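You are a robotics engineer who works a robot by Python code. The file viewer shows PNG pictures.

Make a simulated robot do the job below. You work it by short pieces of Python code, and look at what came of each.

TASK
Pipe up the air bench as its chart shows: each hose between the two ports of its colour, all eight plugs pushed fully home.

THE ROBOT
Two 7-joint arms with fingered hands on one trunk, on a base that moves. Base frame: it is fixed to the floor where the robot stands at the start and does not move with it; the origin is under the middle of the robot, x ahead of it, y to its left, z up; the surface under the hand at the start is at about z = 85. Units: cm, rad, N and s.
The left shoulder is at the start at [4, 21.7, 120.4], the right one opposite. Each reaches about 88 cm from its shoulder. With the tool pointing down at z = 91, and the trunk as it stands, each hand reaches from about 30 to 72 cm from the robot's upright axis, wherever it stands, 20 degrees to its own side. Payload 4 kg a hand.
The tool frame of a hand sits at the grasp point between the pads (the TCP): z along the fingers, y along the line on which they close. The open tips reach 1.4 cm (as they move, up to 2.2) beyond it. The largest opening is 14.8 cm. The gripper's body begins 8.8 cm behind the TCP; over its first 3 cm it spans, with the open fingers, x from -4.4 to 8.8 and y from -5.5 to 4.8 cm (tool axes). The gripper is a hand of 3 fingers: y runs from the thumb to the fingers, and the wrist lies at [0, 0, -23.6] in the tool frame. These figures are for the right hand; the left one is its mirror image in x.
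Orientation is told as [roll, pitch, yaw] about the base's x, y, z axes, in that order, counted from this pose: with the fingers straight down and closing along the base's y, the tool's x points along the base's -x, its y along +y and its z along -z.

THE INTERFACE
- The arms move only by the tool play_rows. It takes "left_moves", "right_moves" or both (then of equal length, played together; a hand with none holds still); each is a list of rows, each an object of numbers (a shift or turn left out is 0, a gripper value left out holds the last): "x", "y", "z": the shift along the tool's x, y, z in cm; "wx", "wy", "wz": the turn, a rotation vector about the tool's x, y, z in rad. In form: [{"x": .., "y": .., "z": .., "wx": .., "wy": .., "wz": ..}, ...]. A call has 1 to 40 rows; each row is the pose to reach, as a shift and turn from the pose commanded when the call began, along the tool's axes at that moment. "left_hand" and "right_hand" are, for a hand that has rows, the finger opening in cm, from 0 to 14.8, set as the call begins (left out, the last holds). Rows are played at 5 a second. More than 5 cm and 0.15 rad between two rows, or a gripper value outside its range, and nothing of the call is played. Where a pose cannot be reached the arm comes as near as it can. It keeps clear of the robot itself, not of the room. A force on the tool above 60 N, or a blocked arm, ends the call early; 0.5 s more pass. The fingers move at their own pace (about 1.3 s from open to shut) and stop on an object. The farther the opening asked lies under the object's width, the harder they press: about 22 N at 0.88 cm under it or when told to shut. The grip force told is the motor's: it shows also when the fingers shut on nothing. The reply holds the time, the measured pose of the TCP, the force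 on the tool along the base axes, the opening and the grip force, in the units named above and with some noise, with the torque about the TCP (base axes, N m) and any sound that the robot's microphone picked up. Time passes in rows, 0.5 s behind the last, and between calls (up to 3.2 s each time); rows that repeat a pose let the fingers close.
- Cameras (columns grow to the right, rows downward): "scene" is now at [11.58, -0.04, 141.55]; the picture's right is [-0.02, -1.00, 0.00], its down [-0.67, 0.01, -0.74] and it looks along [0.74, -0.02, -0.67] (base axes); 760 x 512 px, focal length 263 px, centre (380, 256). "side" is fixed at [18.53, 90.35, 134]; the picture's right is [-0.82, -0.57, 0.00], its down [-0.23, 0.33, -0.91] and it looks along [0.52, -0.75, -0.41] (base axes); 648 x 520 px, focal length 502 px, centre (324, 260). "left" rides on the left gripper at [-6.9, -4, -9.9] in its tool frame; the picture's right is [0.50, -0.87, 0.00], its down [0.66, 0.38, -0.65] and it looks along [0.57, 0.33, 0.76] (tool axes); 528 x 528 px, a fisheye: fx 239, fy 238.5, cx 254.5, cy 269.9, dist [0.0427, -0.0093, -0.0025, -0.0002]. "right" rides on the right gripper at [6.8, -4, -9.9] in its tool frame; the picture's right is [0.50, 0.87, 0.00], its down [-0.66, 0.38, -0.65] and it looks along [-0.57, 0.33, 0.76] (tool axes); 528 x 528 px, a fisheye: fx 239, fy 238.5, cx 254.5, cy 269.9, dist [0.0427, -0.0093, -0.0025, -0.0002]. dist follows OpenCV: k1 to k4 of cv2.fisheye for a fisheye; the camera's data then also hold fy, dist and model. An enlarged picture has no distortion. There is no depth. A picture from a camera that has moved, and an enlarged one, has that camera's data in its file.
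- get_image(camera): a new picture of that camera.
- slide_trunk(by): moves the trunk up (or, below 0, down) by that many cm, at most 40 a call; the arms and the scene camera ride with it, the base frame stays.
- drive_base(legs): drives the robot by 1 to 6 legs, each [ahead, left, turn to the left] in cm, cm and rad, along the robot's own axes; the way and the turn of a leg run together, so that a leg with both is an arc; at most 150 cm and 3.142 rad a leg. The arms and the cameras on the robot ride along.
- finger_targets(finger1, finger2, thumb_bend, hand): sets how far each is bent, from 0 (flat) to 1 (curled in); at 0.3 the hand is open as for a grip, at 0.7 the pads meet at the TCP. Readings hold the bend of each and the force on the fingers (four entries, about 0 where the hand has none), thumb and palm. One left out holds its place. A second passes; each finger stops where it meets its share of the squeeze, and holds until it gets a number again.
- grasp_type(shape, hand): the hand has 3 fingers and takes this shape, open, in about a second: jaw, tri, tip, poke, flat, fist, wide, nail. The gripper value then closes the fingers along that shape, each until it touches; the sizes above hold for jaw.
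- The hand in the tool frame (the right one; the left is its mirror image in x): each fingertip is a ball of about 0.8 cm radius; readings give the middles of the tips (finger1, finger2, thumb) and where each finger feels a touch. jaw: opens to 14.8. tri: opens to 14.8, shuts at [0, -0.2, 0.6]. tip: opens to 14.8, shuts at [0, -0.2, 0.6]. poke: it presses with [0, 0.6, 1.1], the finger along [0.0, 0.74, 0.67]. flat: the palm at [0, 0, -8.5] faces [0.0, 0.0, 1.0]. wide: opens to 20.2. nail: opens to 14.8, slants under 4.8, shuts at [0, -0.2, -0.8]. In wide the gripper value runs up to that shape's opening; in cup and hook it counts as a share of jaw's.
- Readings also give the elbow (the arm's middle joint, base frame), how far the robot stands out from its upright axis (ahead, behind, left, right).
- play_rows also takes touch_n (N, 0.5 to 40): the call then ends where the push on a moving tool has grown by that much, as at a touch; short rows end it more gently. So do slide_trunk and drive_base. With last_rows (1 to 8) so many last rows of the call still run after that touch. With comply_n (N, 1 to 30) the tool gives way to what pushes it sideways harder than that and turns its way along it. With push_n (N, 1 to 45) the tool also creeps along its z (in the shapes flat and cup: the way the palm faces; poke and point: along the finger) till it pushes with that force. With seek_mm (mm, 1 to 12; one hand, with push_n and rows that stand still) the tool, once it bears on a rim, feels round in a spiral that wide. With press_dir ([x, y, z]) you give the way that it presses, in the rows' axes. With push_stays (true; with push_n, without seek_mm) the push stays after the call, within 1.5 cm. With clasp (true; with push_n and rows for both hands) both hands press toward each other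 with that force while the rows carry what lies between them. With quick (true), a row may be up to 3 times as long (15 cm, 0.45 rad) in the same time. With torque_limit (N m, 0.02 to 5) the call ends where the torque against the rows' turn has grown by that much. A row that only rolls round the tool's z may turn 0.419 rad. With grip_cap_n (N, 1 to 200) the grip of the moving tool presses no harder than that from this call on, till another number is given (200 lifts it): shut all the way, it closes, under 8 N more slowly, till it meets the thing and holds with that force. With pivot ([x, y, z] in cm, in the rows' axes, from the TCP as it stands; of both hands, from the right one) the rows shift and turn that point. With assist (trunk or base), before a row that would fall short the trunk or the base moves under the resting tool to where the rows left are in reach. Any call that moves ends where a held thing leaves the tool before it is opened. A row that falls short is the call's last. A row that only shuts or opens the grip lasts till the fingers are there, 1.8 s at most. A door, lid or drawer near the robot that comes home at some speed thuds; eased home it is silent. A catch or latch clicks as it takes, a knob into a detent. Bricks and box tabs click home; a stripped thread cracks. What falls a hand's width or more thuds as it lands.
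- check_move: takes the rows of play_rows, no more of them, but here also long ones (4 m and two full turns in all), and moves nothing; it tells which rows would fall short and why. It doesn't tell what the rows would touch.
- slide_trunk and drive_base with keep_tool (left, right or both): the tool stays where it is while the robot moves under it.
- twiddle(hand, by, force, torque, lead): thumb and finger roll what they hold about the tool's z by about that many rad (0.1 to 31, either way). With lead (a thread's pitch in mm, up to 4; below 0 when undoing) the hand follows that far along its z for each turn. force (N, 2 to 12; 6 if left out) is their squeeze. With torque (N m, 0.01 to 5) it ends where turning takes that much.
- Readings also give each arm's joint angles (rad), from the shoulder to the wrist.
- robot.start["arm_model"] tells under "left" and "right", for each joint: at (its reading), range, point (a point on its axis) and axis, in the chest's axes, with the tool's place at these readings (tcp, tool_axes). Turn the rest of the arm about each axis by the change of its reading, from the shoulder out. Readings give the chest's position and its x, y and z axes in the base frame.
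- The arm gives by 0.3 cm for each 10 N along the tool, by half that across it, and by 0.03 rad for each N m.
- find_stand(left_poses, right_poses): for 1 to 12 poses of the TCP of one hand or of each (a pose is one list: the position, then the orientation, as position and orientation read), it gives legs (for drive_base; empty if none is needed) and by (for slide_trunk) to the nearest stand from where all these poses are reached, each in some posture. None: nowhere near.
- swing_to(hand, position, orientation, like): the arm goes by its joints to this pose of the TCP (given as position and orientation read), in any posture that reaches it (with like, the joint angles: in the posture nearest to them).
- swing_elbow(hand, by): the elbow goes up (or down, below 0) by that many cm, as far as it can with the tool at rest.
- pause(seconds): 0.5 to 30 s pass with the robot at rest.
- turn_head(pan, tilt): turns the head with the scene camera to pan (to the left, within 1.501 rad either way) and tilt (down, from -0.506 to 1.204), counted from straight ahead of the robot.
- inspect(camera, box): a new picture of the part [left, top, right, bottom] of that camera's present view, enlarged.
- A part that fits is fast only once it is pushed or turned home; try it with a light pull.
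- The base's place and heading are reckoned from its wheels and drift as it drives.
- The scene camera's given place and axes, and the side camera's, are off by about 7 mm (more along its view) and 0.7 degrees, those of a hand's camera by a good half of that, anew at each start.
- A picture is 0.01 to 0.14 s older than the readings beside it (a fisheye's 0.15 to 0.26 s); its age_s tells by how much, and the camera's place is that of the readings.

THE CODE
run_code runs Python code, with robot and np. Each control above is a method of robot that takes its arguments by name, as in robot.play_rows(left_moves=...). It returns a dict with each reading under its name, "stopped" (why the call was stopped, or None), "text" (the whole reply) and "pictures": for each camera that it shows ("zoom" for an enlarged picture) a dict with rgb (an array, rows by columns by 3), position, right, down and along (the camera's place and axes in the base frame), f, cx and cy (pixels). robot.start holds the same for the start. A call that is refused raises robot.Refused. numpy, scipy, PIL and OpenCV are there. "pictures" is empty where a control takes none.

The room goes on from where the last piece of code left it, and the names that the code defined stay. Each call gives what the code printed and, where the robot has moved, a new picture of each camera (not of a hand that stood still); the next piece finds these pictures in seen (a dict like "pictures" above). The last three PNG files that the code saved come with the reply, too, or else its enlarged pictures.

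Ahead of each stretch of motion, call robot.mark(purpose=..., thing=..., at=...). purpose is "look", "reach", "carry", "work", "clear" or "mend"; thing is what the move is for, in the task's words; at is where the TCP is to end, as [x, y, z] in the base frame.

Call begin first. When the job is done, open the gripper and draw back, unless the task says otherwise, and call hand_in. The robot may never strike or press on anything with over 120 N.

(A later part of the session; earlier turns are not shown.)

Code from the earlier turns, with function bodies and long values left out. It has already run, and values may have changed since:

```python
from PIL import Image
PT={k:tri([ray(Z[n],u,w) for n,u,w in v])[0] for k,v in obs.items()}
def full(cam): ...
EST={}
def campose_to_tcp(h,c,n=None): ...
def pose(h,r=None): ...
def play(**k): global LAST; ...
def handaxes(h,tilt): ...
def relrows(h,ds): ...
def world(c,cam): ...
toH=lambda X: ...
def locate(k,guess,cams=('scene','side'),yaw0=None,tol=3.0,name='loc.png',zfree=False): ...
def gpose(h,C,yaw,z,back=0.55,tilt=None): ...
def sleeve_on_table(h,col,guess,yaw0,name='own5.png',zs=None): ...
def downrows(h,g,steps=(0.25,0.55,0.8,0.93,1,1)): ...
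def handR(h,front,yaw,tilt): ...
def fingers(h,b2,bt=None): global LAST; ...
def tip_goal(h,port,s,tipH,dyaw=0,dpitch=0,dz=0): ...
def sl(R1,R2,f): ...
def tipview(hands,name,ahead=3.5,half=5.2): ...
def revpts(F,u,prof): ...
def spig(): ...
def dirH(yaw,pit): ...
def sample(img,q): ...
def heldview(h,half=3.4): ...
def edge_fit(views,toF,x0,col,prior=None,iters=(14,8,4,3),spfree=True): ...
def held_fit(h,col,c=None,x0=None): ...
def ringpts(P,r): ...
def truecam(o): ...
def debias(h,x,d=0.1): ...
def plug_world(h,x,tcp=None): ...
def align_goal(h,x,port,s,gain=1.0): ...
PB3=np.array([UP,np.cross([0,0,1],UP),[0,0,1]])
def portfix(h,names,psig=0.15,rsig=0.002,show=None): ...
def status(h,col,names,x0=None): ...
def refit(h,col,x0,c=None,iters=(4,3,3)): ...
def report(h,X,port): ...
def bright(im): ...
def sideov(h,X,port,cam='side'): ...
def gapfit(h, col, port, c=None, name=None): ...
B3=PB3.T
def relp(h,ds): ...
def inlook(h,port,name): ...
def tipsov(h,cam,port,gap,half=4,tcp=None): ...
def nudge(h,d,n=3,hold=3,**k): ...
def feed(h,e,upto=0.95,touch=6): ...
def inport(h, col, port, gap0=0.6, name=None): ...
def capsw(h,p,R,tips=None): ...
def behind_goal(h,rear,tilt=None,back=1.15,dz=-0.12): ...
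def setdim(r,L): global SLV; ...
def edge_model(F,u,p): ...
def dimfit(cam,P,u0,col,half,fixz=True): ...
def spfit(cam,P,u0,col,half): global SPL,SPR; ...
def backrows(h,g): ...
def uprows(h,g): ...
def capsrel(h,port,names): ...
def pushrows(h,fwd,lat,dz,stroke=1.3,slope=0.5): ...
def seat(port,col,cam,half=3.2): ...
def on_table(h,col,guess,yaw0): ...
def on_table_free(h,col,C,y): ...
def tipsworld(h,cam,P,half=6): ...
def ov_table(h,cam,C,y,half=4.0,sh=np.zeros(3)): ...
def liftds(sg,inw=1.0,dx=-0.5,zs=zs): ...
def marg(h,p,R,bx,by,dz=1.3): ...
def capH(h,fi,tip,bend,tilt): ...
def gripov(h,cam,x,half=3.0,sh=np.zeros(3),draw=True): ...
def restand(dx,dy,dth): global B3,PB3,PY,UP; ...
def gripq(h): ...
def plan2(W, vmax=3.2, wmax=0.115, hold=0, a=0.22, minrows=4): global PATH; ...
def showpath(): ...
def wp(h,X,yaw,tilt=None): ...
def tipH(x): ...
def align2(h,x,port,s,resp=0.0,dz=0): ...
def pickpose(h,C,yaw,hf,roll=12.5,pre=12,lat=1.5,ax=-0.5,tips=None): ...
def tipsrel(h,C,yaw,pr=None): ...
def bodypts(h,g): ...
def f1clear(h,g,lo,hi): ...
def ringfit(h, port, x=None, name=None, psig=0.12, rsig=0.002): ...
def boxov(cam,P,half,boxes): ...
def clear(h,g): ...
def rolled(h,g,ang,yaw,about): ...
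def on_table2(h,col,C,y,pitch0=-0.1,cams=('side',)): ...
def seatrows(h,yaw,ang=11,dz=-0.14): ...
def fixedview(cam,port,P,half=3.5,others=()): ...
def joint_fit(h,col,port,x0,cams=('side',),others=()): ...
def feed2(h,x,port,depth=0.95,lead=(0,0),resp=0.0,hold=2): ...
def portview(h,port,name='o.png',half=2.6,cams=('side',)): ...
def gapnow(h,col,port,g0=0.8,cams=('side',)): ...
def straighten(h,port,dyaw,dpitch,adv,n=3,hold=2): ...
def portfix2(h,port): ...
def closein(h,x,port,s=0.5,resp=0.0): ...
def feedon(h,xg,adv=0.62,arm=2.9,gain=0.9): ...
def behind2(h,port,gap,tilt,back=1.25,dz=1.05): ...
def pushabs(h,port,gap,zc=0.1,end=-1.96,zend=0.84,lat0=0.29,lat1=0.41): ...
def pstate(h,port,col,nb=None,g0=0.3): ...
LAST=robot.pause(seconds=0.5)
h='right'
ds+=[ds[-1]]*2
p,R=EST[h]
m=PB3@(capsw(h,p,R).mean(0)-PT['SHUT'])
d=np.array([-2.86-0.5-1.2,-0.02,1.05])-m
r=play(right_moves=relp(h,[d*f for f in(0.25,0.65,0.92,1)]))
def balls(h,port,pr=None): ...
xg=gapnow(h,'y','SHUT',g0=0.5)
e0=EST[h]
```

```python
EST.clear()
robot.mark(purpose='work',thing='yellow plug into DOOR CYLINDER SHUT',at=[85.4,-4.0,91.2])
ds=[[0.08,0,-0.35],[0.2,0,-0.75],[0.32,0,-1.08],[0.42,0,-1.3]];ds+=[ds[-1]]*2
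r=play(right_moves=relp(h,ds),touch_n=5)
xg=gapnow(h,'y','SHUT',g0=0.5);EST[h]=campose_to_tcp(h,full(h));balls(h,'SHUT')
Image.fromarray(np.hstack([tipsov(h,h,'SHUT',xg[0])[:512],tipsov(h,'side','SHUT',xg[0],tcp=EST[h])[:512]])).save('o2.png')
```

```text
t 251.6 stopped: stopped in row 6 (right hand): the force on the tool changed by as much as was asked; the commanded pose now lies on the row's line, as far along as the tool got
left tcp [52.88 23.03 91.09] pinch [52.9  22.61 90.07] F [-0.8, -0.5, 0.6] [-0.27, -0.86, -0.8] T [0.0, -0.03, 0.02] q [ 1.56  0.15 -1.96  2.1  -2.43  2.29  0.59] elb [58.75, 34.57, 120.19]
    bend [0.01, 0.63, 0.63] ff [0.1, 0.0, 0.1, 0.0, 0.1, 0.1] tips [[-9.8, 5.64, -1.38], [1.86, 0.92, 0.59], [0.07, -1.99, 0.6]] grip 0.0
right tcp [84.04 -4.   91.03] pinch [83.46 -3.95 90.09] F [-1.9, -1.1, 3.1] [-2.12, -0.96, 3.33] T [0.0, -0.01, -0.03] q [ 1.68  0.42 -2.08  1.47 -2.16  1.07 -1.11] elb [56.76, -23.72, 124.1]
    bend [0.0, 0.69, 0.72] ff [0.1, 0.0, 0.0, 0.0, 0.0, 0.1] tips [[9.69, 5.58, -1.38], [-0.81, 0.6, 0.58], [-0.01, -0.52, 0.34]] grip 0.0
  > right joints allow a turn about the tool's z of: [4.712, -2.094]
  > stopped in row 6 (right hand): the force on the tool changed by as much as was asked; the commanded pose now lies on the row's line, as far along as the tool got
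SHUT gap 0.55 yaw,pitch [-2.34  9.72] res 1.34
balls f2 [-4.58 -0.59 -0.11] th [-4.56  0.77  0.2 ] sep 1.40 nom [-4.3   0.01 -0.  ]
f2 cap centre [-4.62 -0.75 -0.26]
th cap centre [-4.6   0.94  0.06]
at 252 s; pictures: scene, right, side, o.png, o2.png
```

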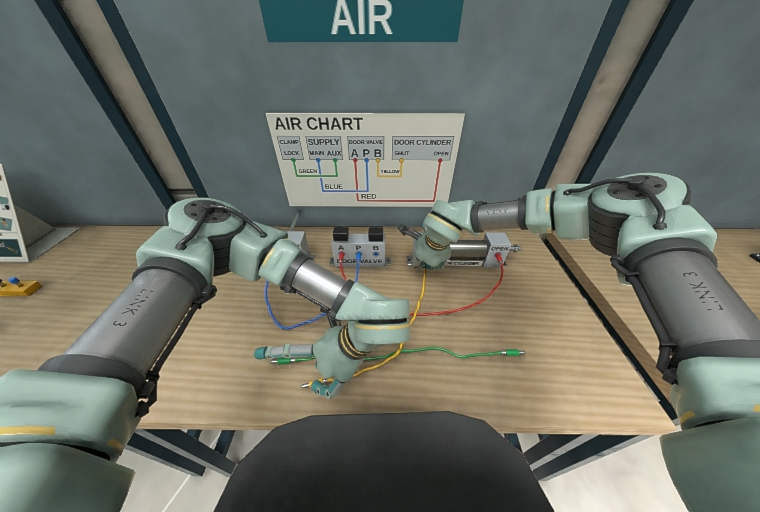

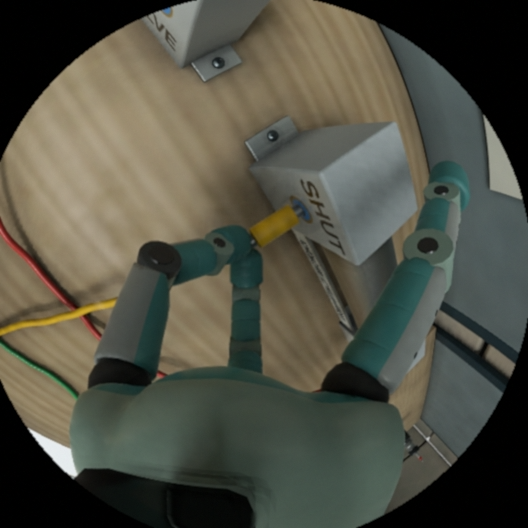

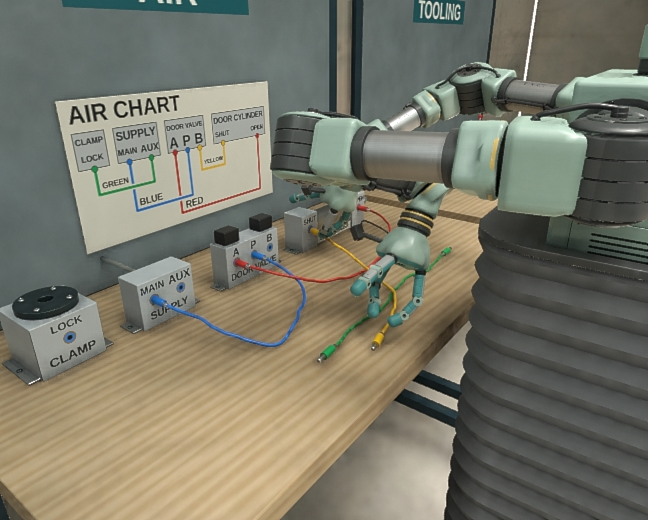

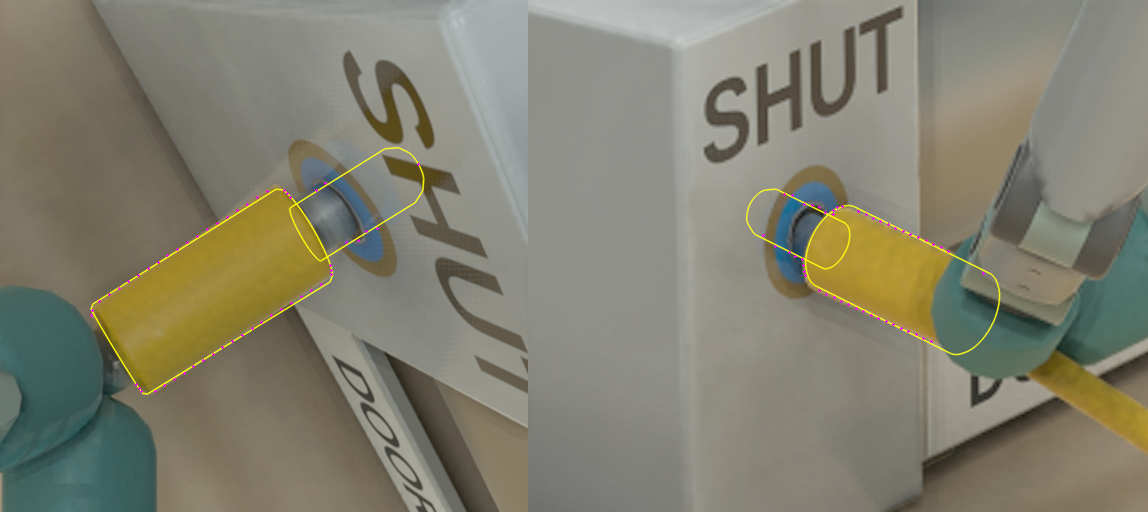

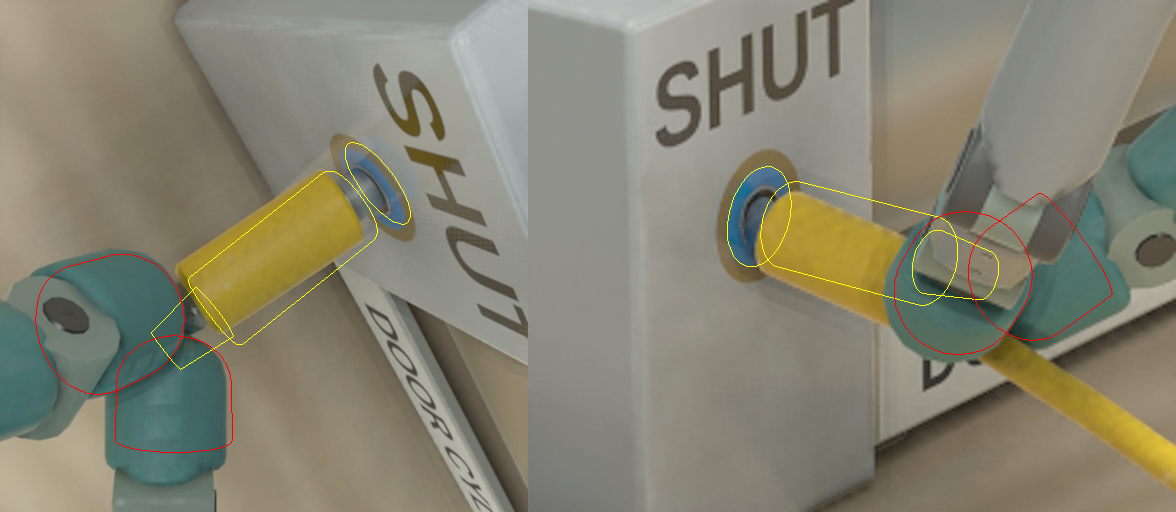

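```python
EST.clear()
ds=[[0.15,-0.05,0.1],[0.35,-0.08,0.19],[0.6,-0.1,0.24],[0.85,-0.1,0.28],[1.1,-0.1,0.32],[1.3,-0.1,0.35]];ds+=[ds[-1]]*2
r=play(right_moves=relp(h,ds),touch_n=32)
def pst(h,port,col,g0):
    print('F port',(PB3@np.array(LAST.get(h+'_mean force',LAST[h+'_wrist_force']))).round(1),LAST[h+'_wrist_force'])
    xg=gapnow(h,col,port,g0=0.05 if 'snap' in LAST['text'] else g0);EST[h]=campose_to_tcp(h,full(h));balls(h,port)
    Image.fromarray(np.hstack([tipsov(h,h,port,xg[0])[:512],tipsov(h,'side',port,xg[0],tcp=EST[h])[:512]])).save('o2.png');return xg
xg=pst(h,'SHUT','y',0.45)
```

```text
t 253.8 stopped: None
left tcp [52.7  23.03 91.19] pinch [52.72 22.61 90.17] F [0.0, -0.5, -0.6] [0.21, -0.44, -0.24] T [-0.01, 0.0, 0.0] q [ 1.56  0.15 -1.96  2.1  -2.43  2.29  0.59] elb [58.75, 34.57, 120.19]
    bend [0.01, 0.63, 0.63] ff [0.0, 0.0, 0.0, 0.0, 0.0, 0.0] tips [[-9.8, 5.64, -1.38], [1.86, 0.92, 0.59], [0.07, -1.99, 0.6]] grip 0.0
right tcp [84.71 -3.87 91.63] pinch [84.12 -3.82 90.7 ] F [-12.1, 1.8, 6.9] [-11.73, 1.38, 4.23] T [-0.02, 0.16, -0.04] q [ 1.68  0.41 -2.06  1.41 -2.11  1.07 -1.17] elb [57.27, -23.16, 123.82]
    bend [0.0, 0.67, 0.7] ff [0.0, 0.1, 0.0, 0.0, 7.4, 0.0] tips [[9.69, 5.58, -1.38], [-1.29, 0.31, 0.72], [-0.01, -0.28, 0.54]] grip 3.3
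  > right_touch: [-, -, [-0.21, 0.01, 0.86]]
  > right joints allow a turn about the tool's z of: [4.712, -1.92]
F port [-11.8   1.    4.2] [-12.1, 1.8, 6.9]
SHUT gap 0.55 yaw,pitch [-1.08  4.82] res 0.83
balls f2 [-4.41 -0.55 -0.05] th [-3.75  0.59  0.49] sep 1.42 | th touch dir [ 0.11 -0.34 -0.31] nom [-3.68  0.03  0.42]
f2 cap centre [-4.28 -0.66 -0.23]
th cap centre [-3.61  0.81  0.32]
at 255 s; pictures: scene, right, side, o.png, o2.png
```

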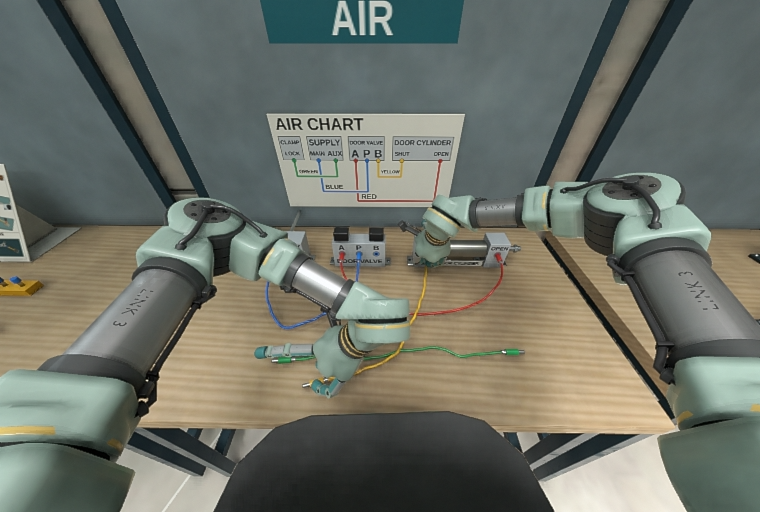

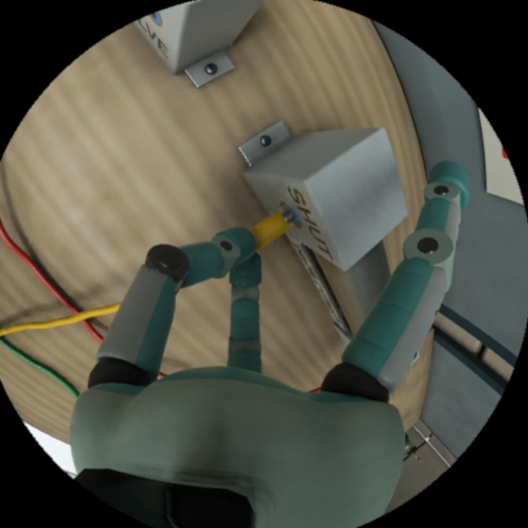

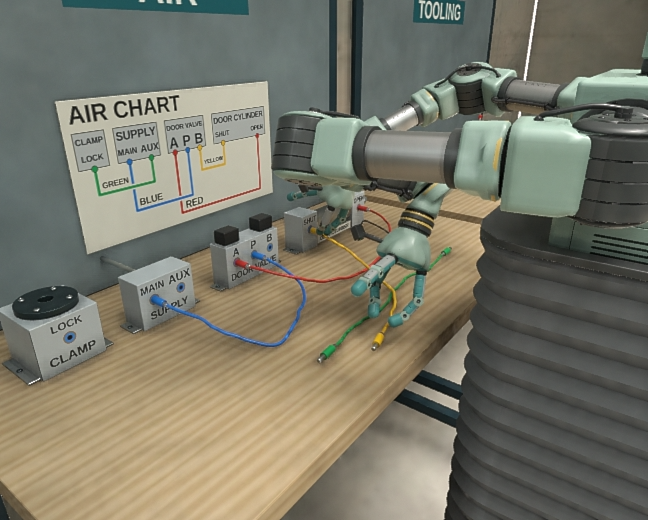

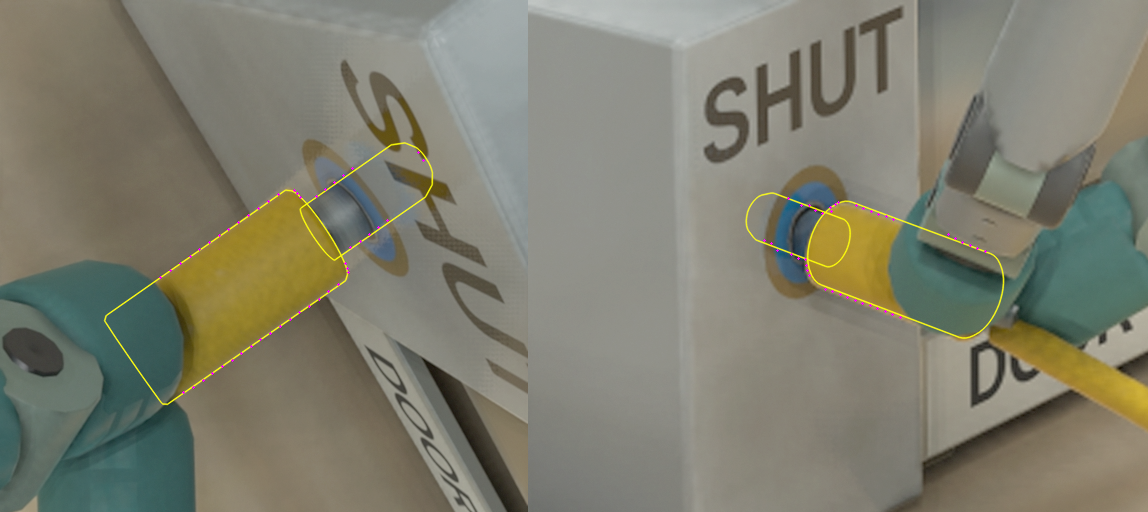

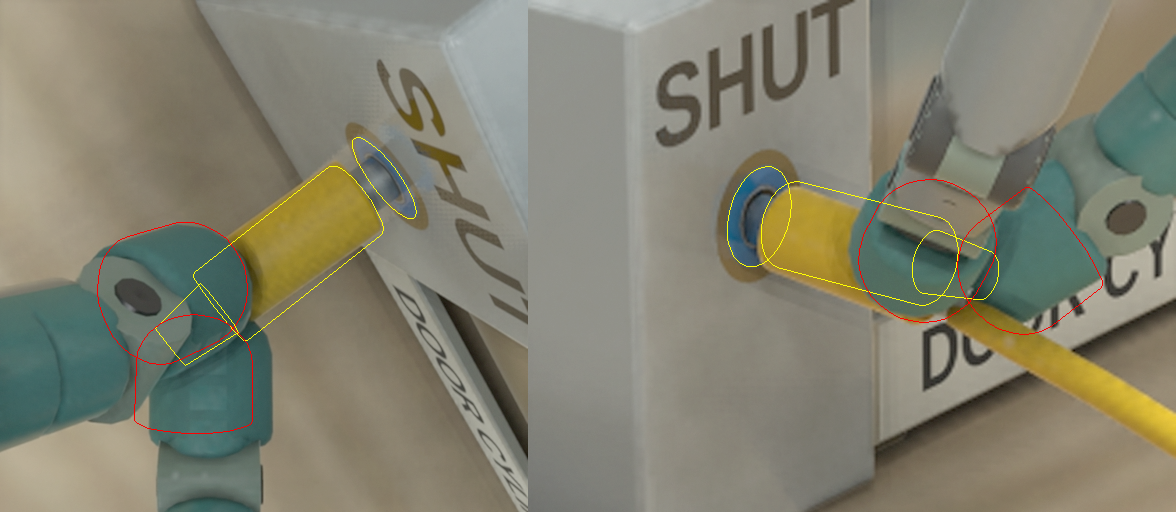

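View /workdir/runs/start0/t18.png

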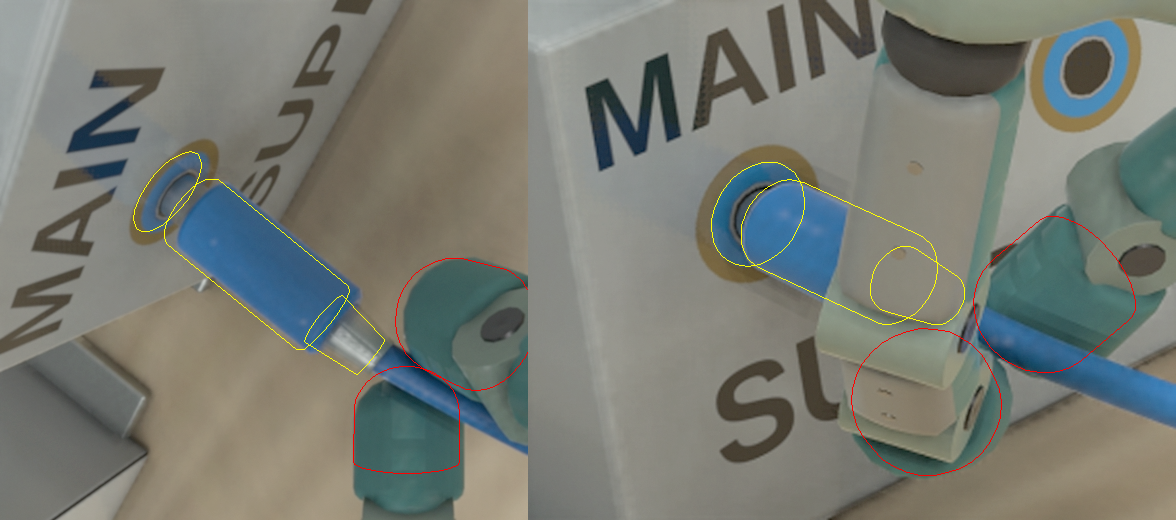

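View /workdir/runs/start0/t19.png

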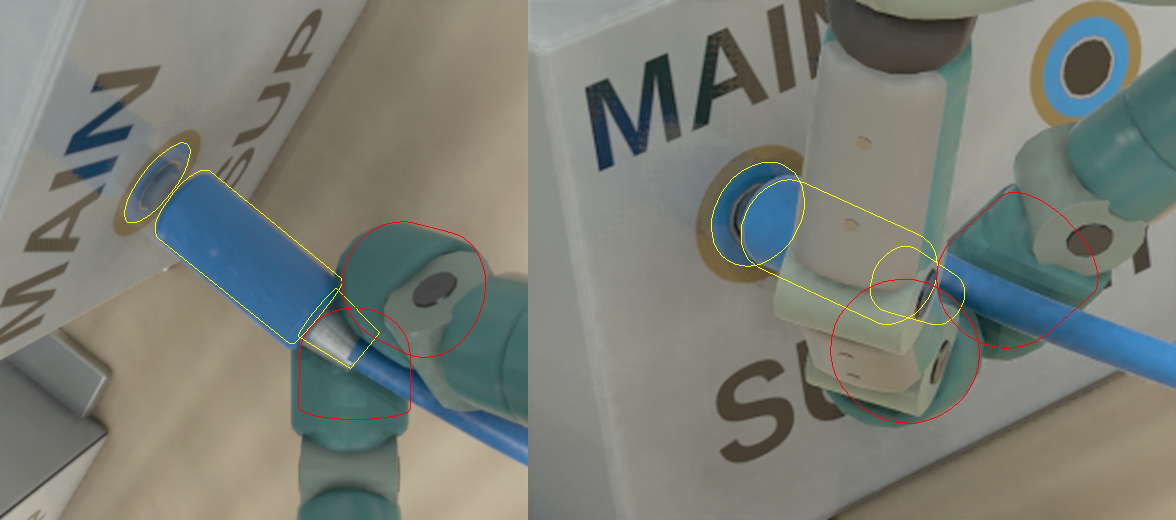

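View /workdir/runs/start0/t20.png

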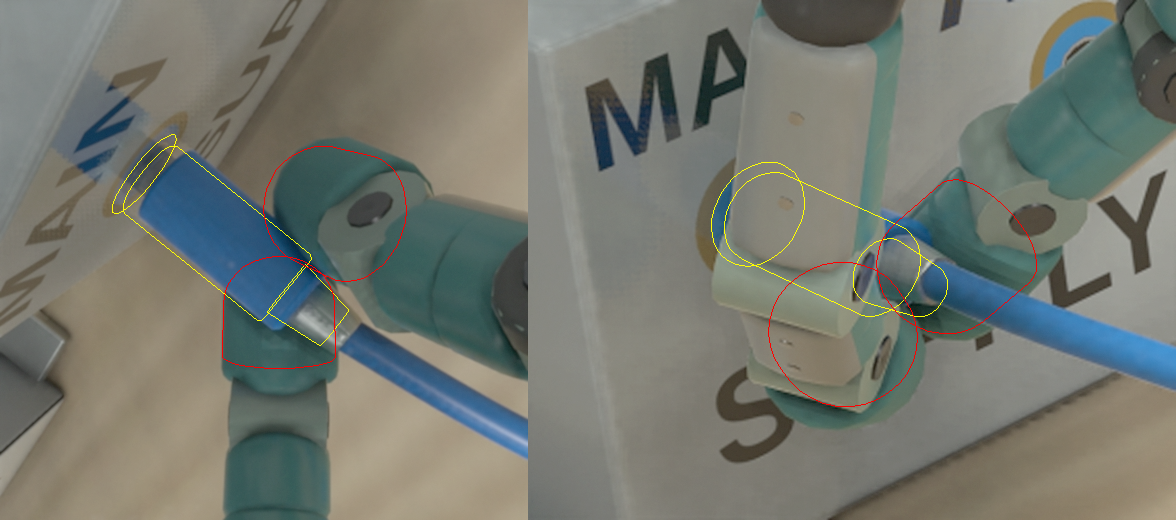

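View /workdir/runs/start0/t22.png

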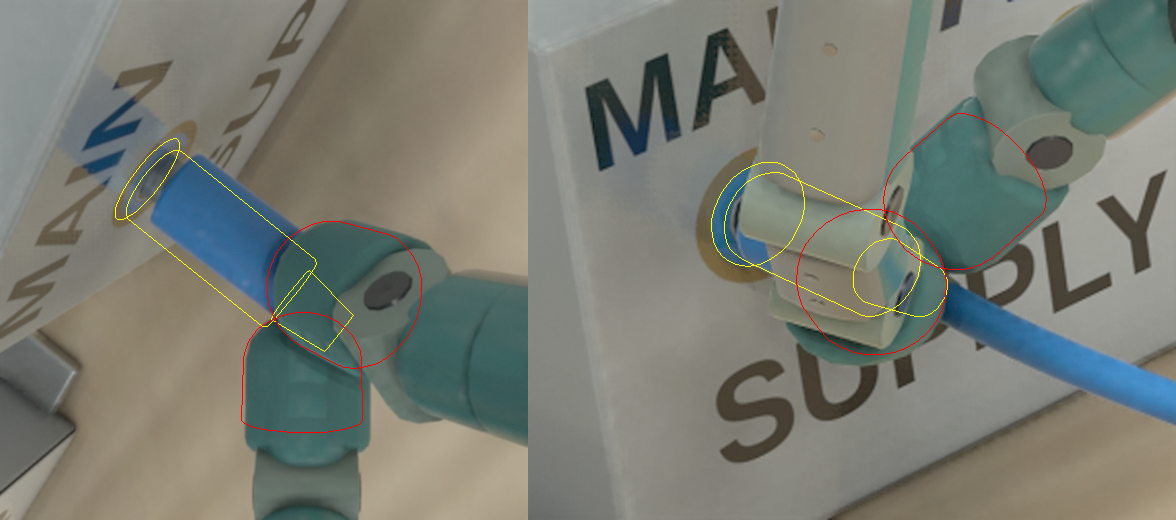

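```python
import os,glob
EST.clear()
robot.mark(purpose='mend',thing='yellow plug in DOOR CYLINDER SHUT',at=[83.8,-4.2,92.1])
ds=[[-0.35,0,0.15],[-0.85,-0.05,0.45],[-1.3,-0.15,0.65],[-1.5,-0.22,0.68]];ds+=[ds[-1]]
r=play(right_moves=relp(h,ds))
xg=pst(h,'SHUT','y',0.55);e0=EST[h];portfix2(h,'SHUT');balls(h,'SHUT')
```

```text
t 256.2 stopped: stopped in row 3 (right hand): the held thing left the tool; the commanded pose is now the measured one
left tcp [52.69 23.11 91.3 ] pinch [52.71 22.69 90.28] F [0.5, -0.3, 0.3]  T [0.03, -0.01, -0.03] q [ 1.56  0.15 -1.96  2.1  -2.43  2.3   0.59] elb [58.91, 34.61, 120.43]
    bend [0.01, 0.63, 0.63] ff [0.0, 0.1, 0.0, 0.0, 0.1, 0.1] tips [[-9.8, 5.64, -1.38], [1.86, 0.92, 0.59], [0.07, -1.99, 0.6]] grip 0.1
right tcp [84.49 -4.04 91.42] pinch [83.9  -3.99 90.49] F [-2.3, -1.3, 2.4]  T [0.0, -0.03, -0.03] q [ 1.69  0.42 -2.07  1.44 -2.13  1.08 -1.15] elb [57.02, -23.72, 124.36]
    bend [0.0, 0.69, 0.68] ff [0.1, 2.6, 0.0, 0.0, 0.0, 0.0] tips [[9.69, 5.58, -1.38], [-0.64, 0.51, 0.64], [0.0, -0.7, 0.3]] grip 1.6
  > right_touch: [-, [-0.28, 0.31, 0.98], -]
  > right joints allow a turn about the tool's z of: [4.712, -1.92]
  > stopped in row 3 (right hand): the held thing left the tool; the commanded pose is now the measured one
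F port [-2.3 -1.4  2.4] [-2.3, -1.3, 2.4]
SHUT gap 0.53 yaw,pitch [-1.74  4.59] res 1.03
balls f2 [-3.84 -0.66  0.25] th [-4.02  0.7   0.58] sep 1.41 | f2 touch dir [ 0.34  0.36 -0.21] nom [-3.67 -0.23  0.37]
f2 cap centre [-3.88 -0.82  0.1 ]
th cap centre [-4.06  0.87  0.44]
right SHUT pose fix [-0.62  1.03  1.81] res px [2.  3.5 9.1]
balls f2 [-4.46  0.37  2.07] th [-4.65  1.73  2.4 ] sep 1.41 | f2 touch dir [ 0.34  0.36 -0.21] nom [-4.3   0.8   2.18]
at 256 s; pictures: scene, right, side, o.png, o2.png
```

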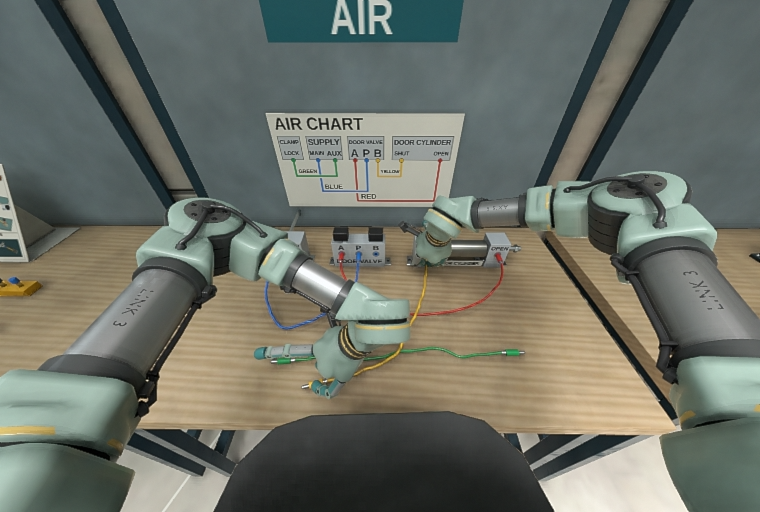

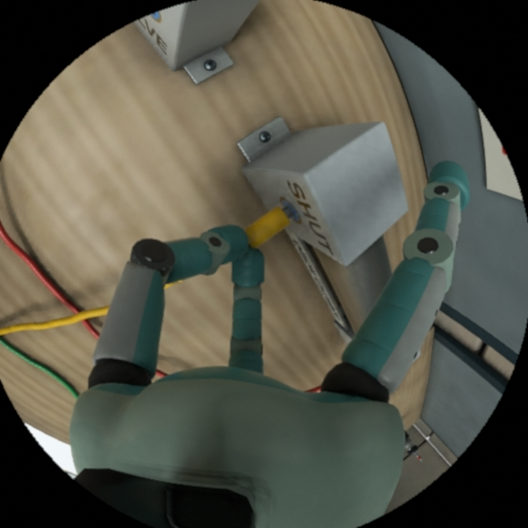

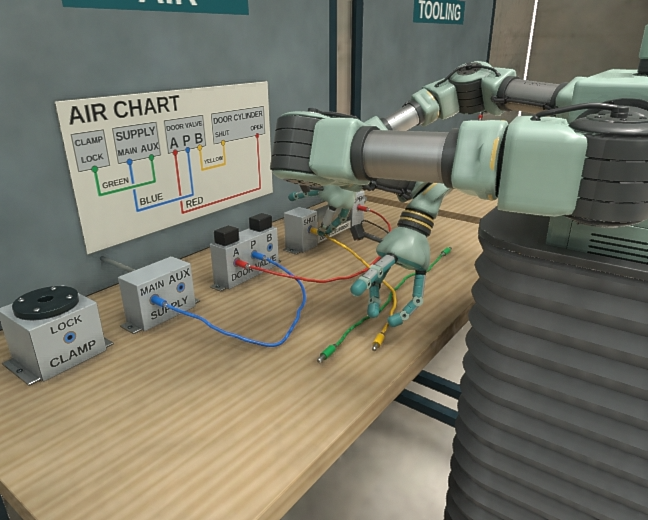

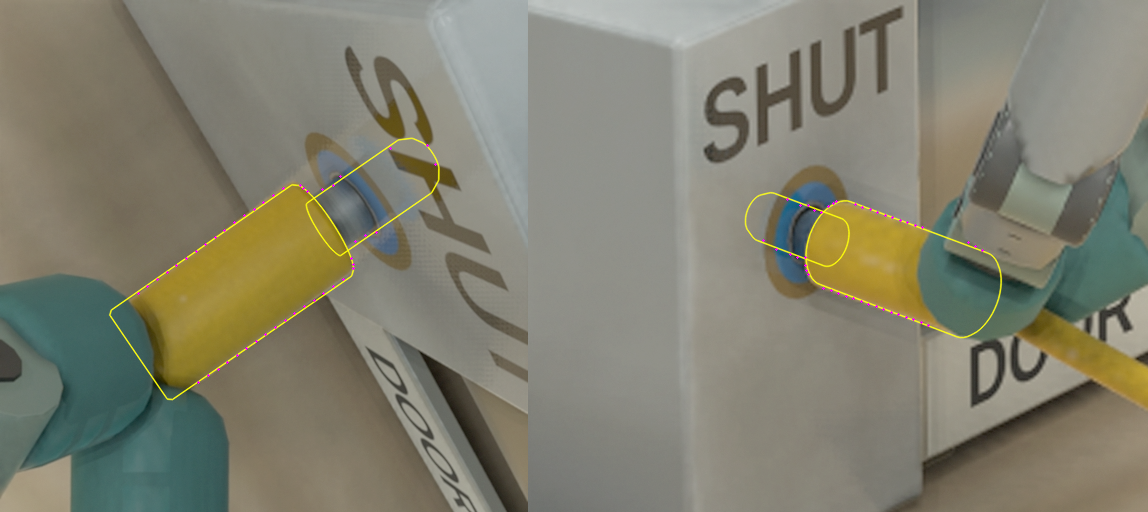

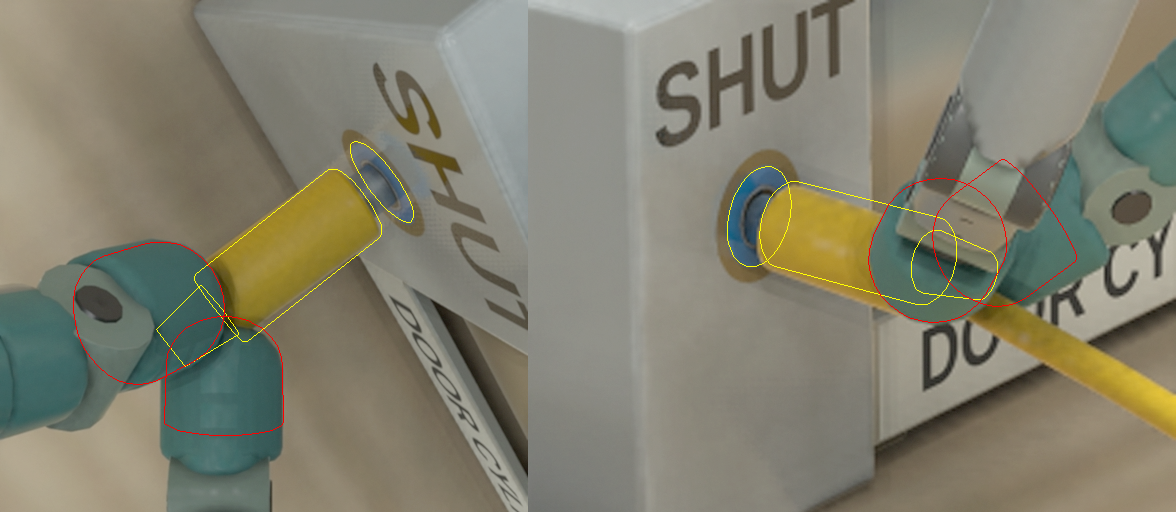

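```python
EST.clear()
ds=[[-0.2,-0.02,0.25],[-0.5,-0.06,0.55],[-0.7,-0.1,0.7]];ds+=[ds[-1]]
r=play(right_moves=relp(h,ds))
xg=pst(h,'SHUT','y',0.55);e0=EST[h];portfix2(h,'SHUT');balls(h,'SHUT')
```

```text
t 257.1 stopped: None
left tcp [52.72 23.13 91.28] pinch [52.74 22.72 90.26] F [-0.3, 0.3, -0.1]  T [-0.01, -0.01, 0.0] q [ 1.56  0.15 -1.96  2.1  -2.43  2.3   0.59] elb [58.95, 34.84, 120.12]
    bend [0.01, 0.63, 0.63] ff [0.0, 0.1, 0.0, 0.1, 0.0, 0.0] tips [[-9.8, 5.64, -1.38], [1.86, 0.92, 0.59], [0.07, -1.99, 0.6]] grip 0.1
right tcp [83.98 -4.22 92.05] pinch [83.4  -4.17 91.12] F [1.5, -0.3, -0.8]  T [-0.01, 0.01, 0.03] q [ 1.71  0.43 -2.07  1.48 -2.14  1.09 -1.13] elb [56.91, -23.8, 125.06]
    bend [0.0, 0.7, 0.68] ff [0.0, 0.0, 0.0, 0.0, 0.0, 0.0] tips [[9.69, 5.58, -1.38], [-0.67, 0.43, 0.52], [0.0, -0.7, 0.3]] grip 0.0
  > right joints allow a turn about the tool's z of: [4.712, -1.92]
F port [ 1.5 -0.2 -0.8] [1.5, -0.3, -0.8]
SHUT gap 0.54 yaw,pitch [-2.07  2.29] res 0.86
balls f2 [-4.72 -0.56  1.05] th [-4.8   0.75  1.3 ] sep 1.33 nom [-4.44 -0.18  1.08]
f2 cap centre [-4.75 -0.72  0.9 ]
th cap centre [-4.84  0.92  1.16]
right SHUT pose fix [0.18 0.23 0.26] res px [0.3 0.8 1.8]
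balls f2 [-4.54 -0.33  1.31] th [-4.62  0.98  1.56] sep 1.33 nom [-4.26  0.05  1.34]
at 257 s; pictures: scene, right, side, o.png, o2.png
```

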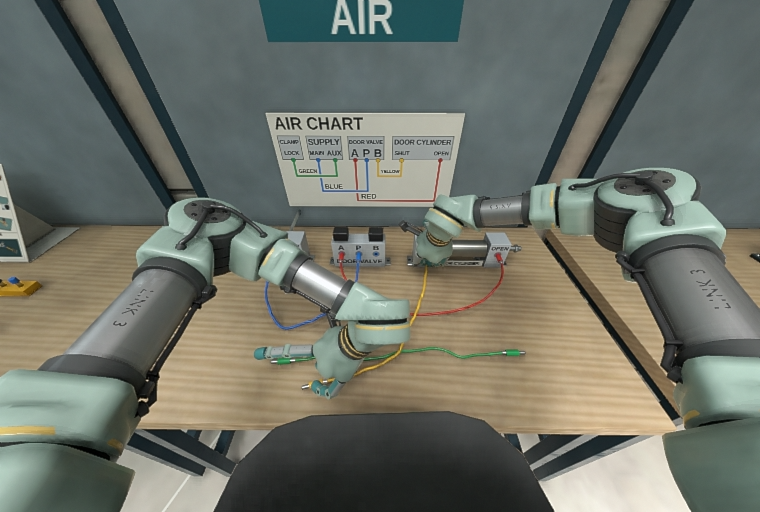

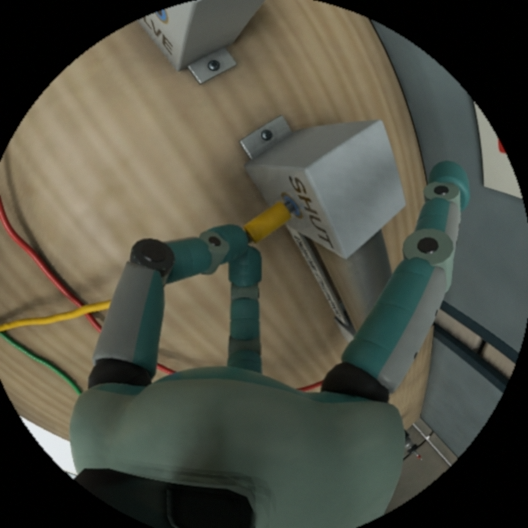

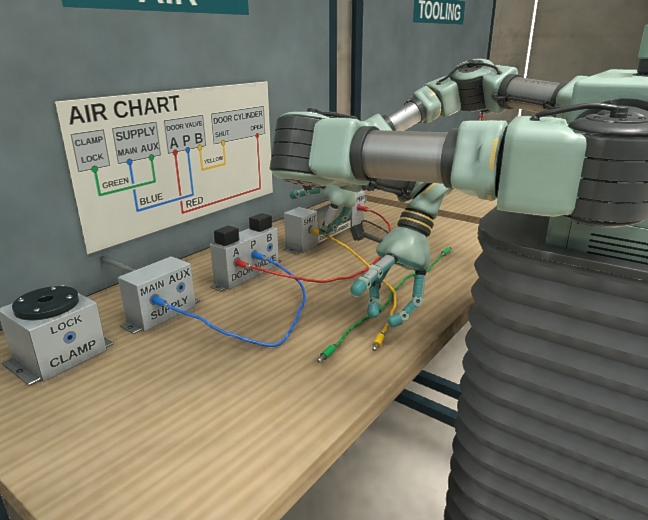

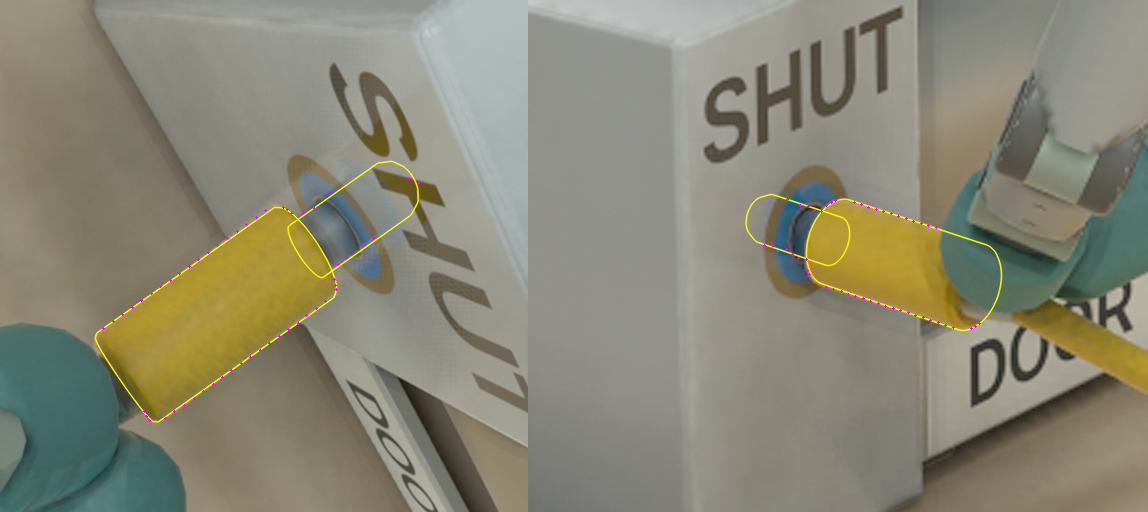

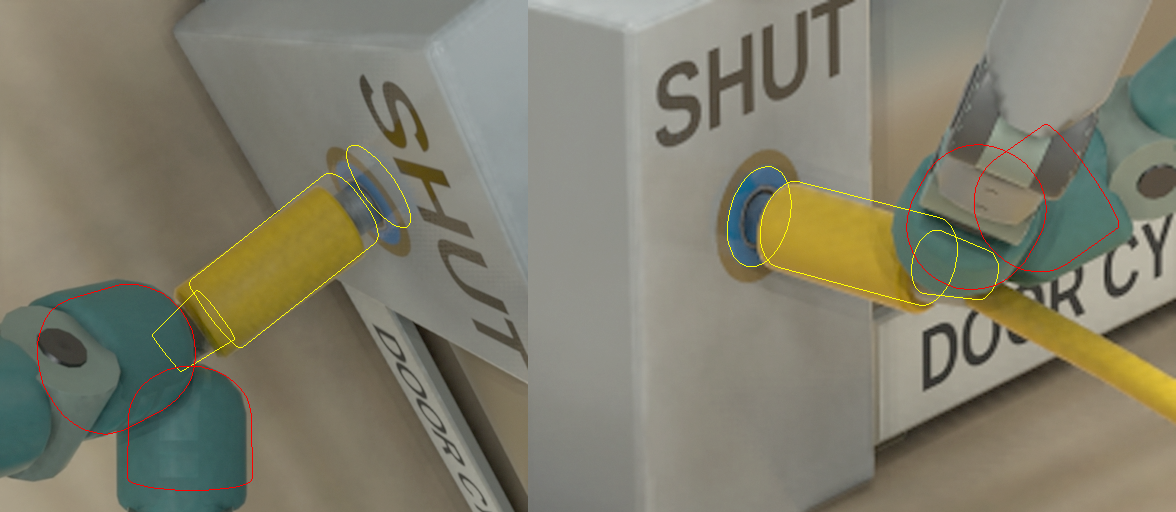

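```python
fingers(h,0.65,0.66);fingers(h,0.705,0.72)
xg=pst(h,'SHUT','y',0.55);e0=EST[h];portfix2(h,'SHUT');balls(h,'SHUT')
```

```text
t 258.0 stopped: None
left tcp [52.83 23.01 91.12] pinch [52.85 22.59 90.1 ] F [0.0, 0.4, 0.5] [-0.06, 0.07, 0.02] T [0.02, -0.04, 0.01] q [ 1.56  0.15 -1.96  2.1  -2.43  2.3   0.59] elb [59.07, 34.76, 120.23]
    bend [0.01, 0.63, 0.63] ff [0.0, 0.0, 0.0, 0.0, 0.0, 0.1] tips [[-9.8, 5.64, -1.38], [1.86, 0.92, 0.59], [0.07, -1.99, 0.6]] grip 0.0
right tcp [83.98 -4.27 92.02] pinch [83.39 -4.22 91.09] F [0.9, 0.0, -0.4] [0.03, 0.14, -0.17] T [0.03, 0.0, 0.03] q [ 1.71  0.43 -2.07  1.48 -2.14  1.09 -1.13] elb [56.8, -24.28, 125.29]
    bend [0.0, 0.65, 0.66] ff [0.0, 0.0, 0.0, 0.1, 0.0, 0.1] tips [[9.69, 5.58, -1.38], [-1.48, 0.77, 0.56], [-0.05, -1.47, 0.58]] grip 0.1
t 258.9 stopped: None
left tcp [52.83 23.02 91.12] pinch [52.85 22.61 90.1 ] F [0.8, -0.1, -0.4] [0.03, -0.02, 0.27] T [0.0, -0.02, 0.0] q [ 1.56  0.15 -1.96  2.1  -2.43  2.3   0.59] elb [59.07, 34.76, 120.23]
    bend [0.01, 0.63, 0.63] ff [0.0, 0.1, 0.0, 0.0, 0.0, 0.0] tips [[-9.8, 5.64, -1.38], [1.86, 0.92, 0.59], [0.07, -1.99, 0.6]] grip 0.1
right tcp [83.99 -4.27 92.02] pinch [83.4  -4.22 91.09] F [0.7, -0.4, -0.1] [-0.12, -0.06, -0.1] T [0.01, -0.04, 0.0] q [ 1.7   0.43 -2.07  1.48 -2.14  1.09 -1.13] elb [57.09, -24.12, 124.87]
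    bend [0.0, 0.68, 0.71] ff [0.0, 0.0, 0.0, 0.1, 0.0, 0.0] tips [[9.69, 5.58, -1.38], [-0.99, 0.51, 0.74], [-0.08, -0.51, 0.33]] grip 0.2
F port [-0.1 -0.1 -0.1] [0.7, -0.4, -0.1]
SHUT gap 0.53 yaw,pitch [-1.66  2.41] res 0.85
balls f2 [-4.83 -0.82  0.71] th [-4.75  0.5   1.25] sep 1.43 nom [-4.44 -0.22  1.05]
f2 cap centre [-4.87 -0.98  0.57]
th cap centre [-4.79  0.67  1.11]
right SHUT pose fix [0.08 0.17 0.33] res px [0.2 0.4 1.7]
balls f2 [-4.75 -0.65  1.05] th [-4.67  0.67  1.58] sep 1.43 nom [-4.36 -0.05  1.39]
at 259 s; pictures: scene, side, o.png, o2.png
```

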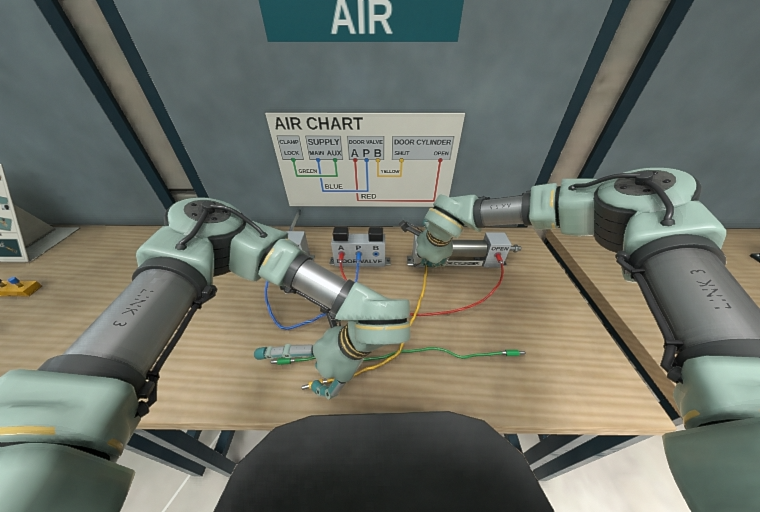

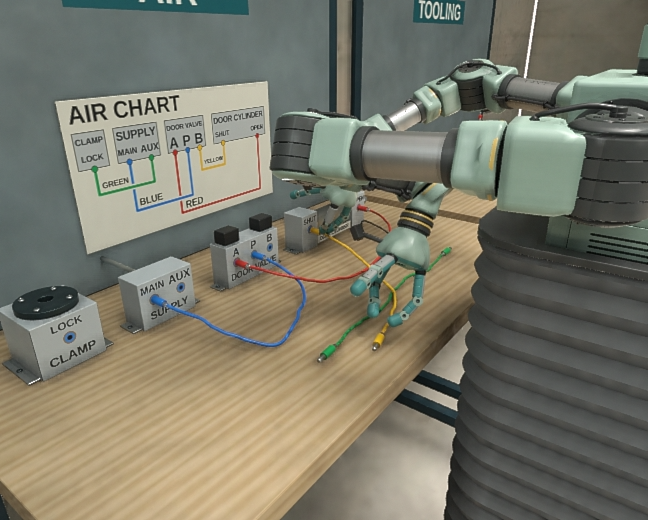

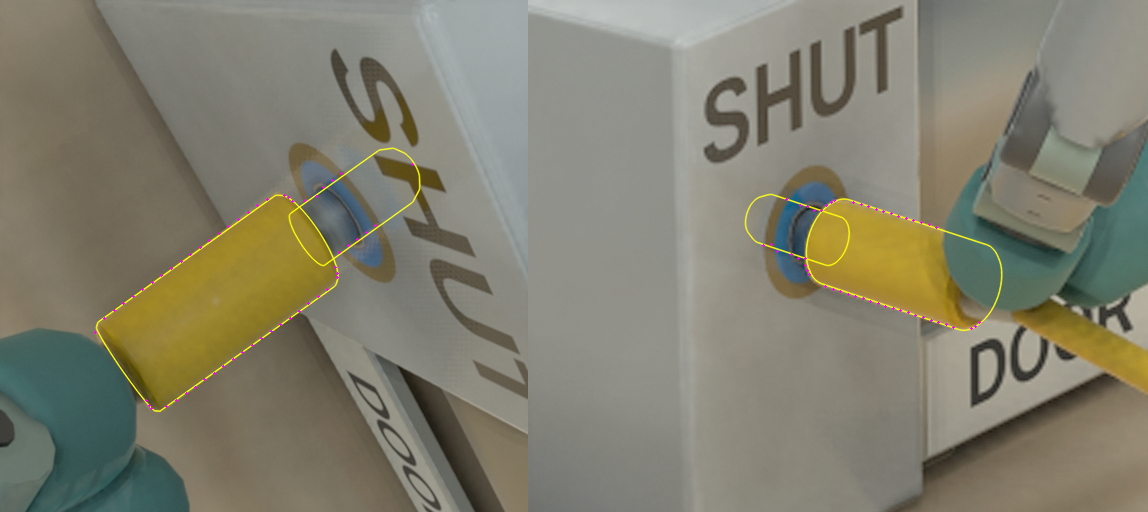

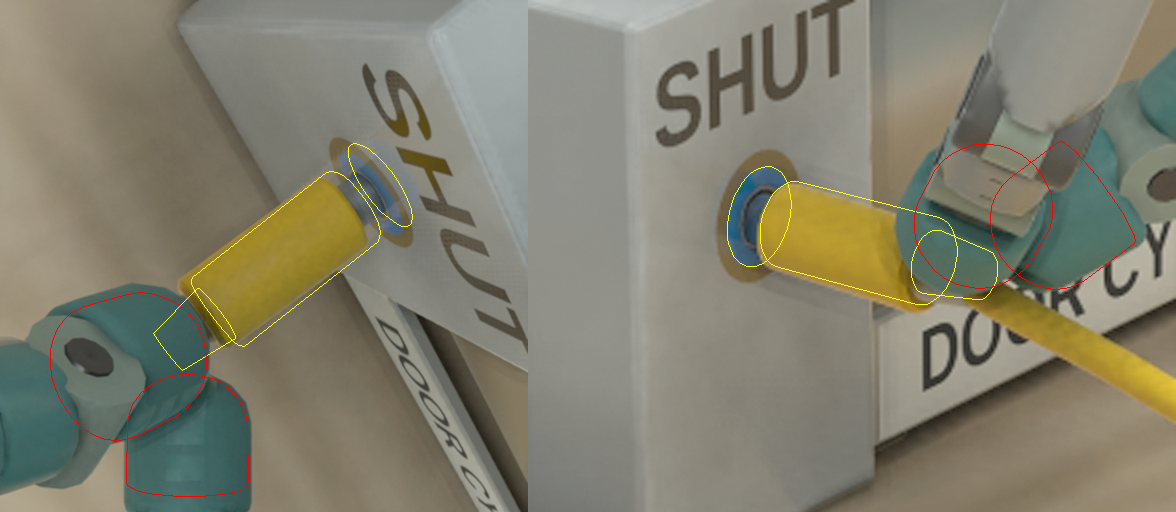

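```python
EST[h]=(e0[0]+B3@[0.12,0,-0.05],e0[1])
rows=pushabs(h,'SHUT',0.53,zc=0.03,end=-2.05,zend=0.52,lat0=0.24,lat1=0.38)
robot.mark(purpose='work',thing='yellow plug into DOOR CYLINDER SHUT',at=[85.3,-4.4,91.4])
r=play(right_moves=rows,touch_n=32)
xg=pst(h,'SHUT','y',0.4)
```

```text
caps now [-4.32 -0.22  1.  ] to contact [ 0.38 -0.02 -0.97] {'f1': (1.6, 'shut'), 'cam': (7.7, 'coilB'), 'palm': (6.7, 'shut'), 'thumb': (4.6, 'shut'), 'f2': (4.7, 'shut')}
t 262.0 stopped: None
left tcp [52.65 23.   91.2 ] pinch [52.67 22.58 90.18] F [-0.1, 0.5, -0.1] [-0.21, 0.02, -0.17] T [0.0, -0.02, -0.01] q [ 1.56  0.15 -1.96  2.09 -2.43  2.29  0.58] elb [59.05, 34.83, 120.21]
    bend [0.01, 0.63, 0.63] ff [0.0, 0.0, 0.0, 0.1, 0.0, 0.0] tips [[-9.8, 5.64, -1.38], [1.86, 0.92, 0.59], [0.07, -1.99, 0.6]] grip 0.0
right tcp [85.13 -4.33 91.78] pinch [84.53 -4.28 90.86] F [-22.3, 0.1, 4.6] [-21.76, 1.11, 4.41] T [0.01, 0.17, -0.01] q [ 1.68  0.4  -2.06  1.37 -2.06  1.07 -1.23] elb [57.21, -23.15, 124.01]
    bend [0.0, 0.7, 0.71] ff [0.0, 7.5, 0.0, 0.1, 15.8, 0.0] tips [[9.69, 5.58, -1.38], [-0.68, 0.36, 0.59], [-0.03, -0.5, 0.49]] grip 11.9
  > right_touch: [-, [-0.35, 0.45, 0.99], [0.16, -0.31, 0.94]]
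  > right joints allow a turn about the tool's z of: [4.712, -1.92]
  > heard: snap
F port [-21.8   0.4   4.4] [-22.3, 0.1, 4.6]
SHUT gap -0.00 yaw,pitch [1.38 3.83] res 0.67
balls f2 [-3.32 -0.69  0.47] th [-3.24  0.37  0.65] sep 1.08 | f2 touch dir [ 0.46  0.09 -0.23] | th touch dir [ 0.42 -0.06 -0.31] nom [-3.03 -0.37  0.58]
f2 cap centre [-3.36 -0.85  0.32]
th cap centre [-3.28  0.54  0.51]
at 262 s; pictures: scene, right, side, o.png, o2.png
```

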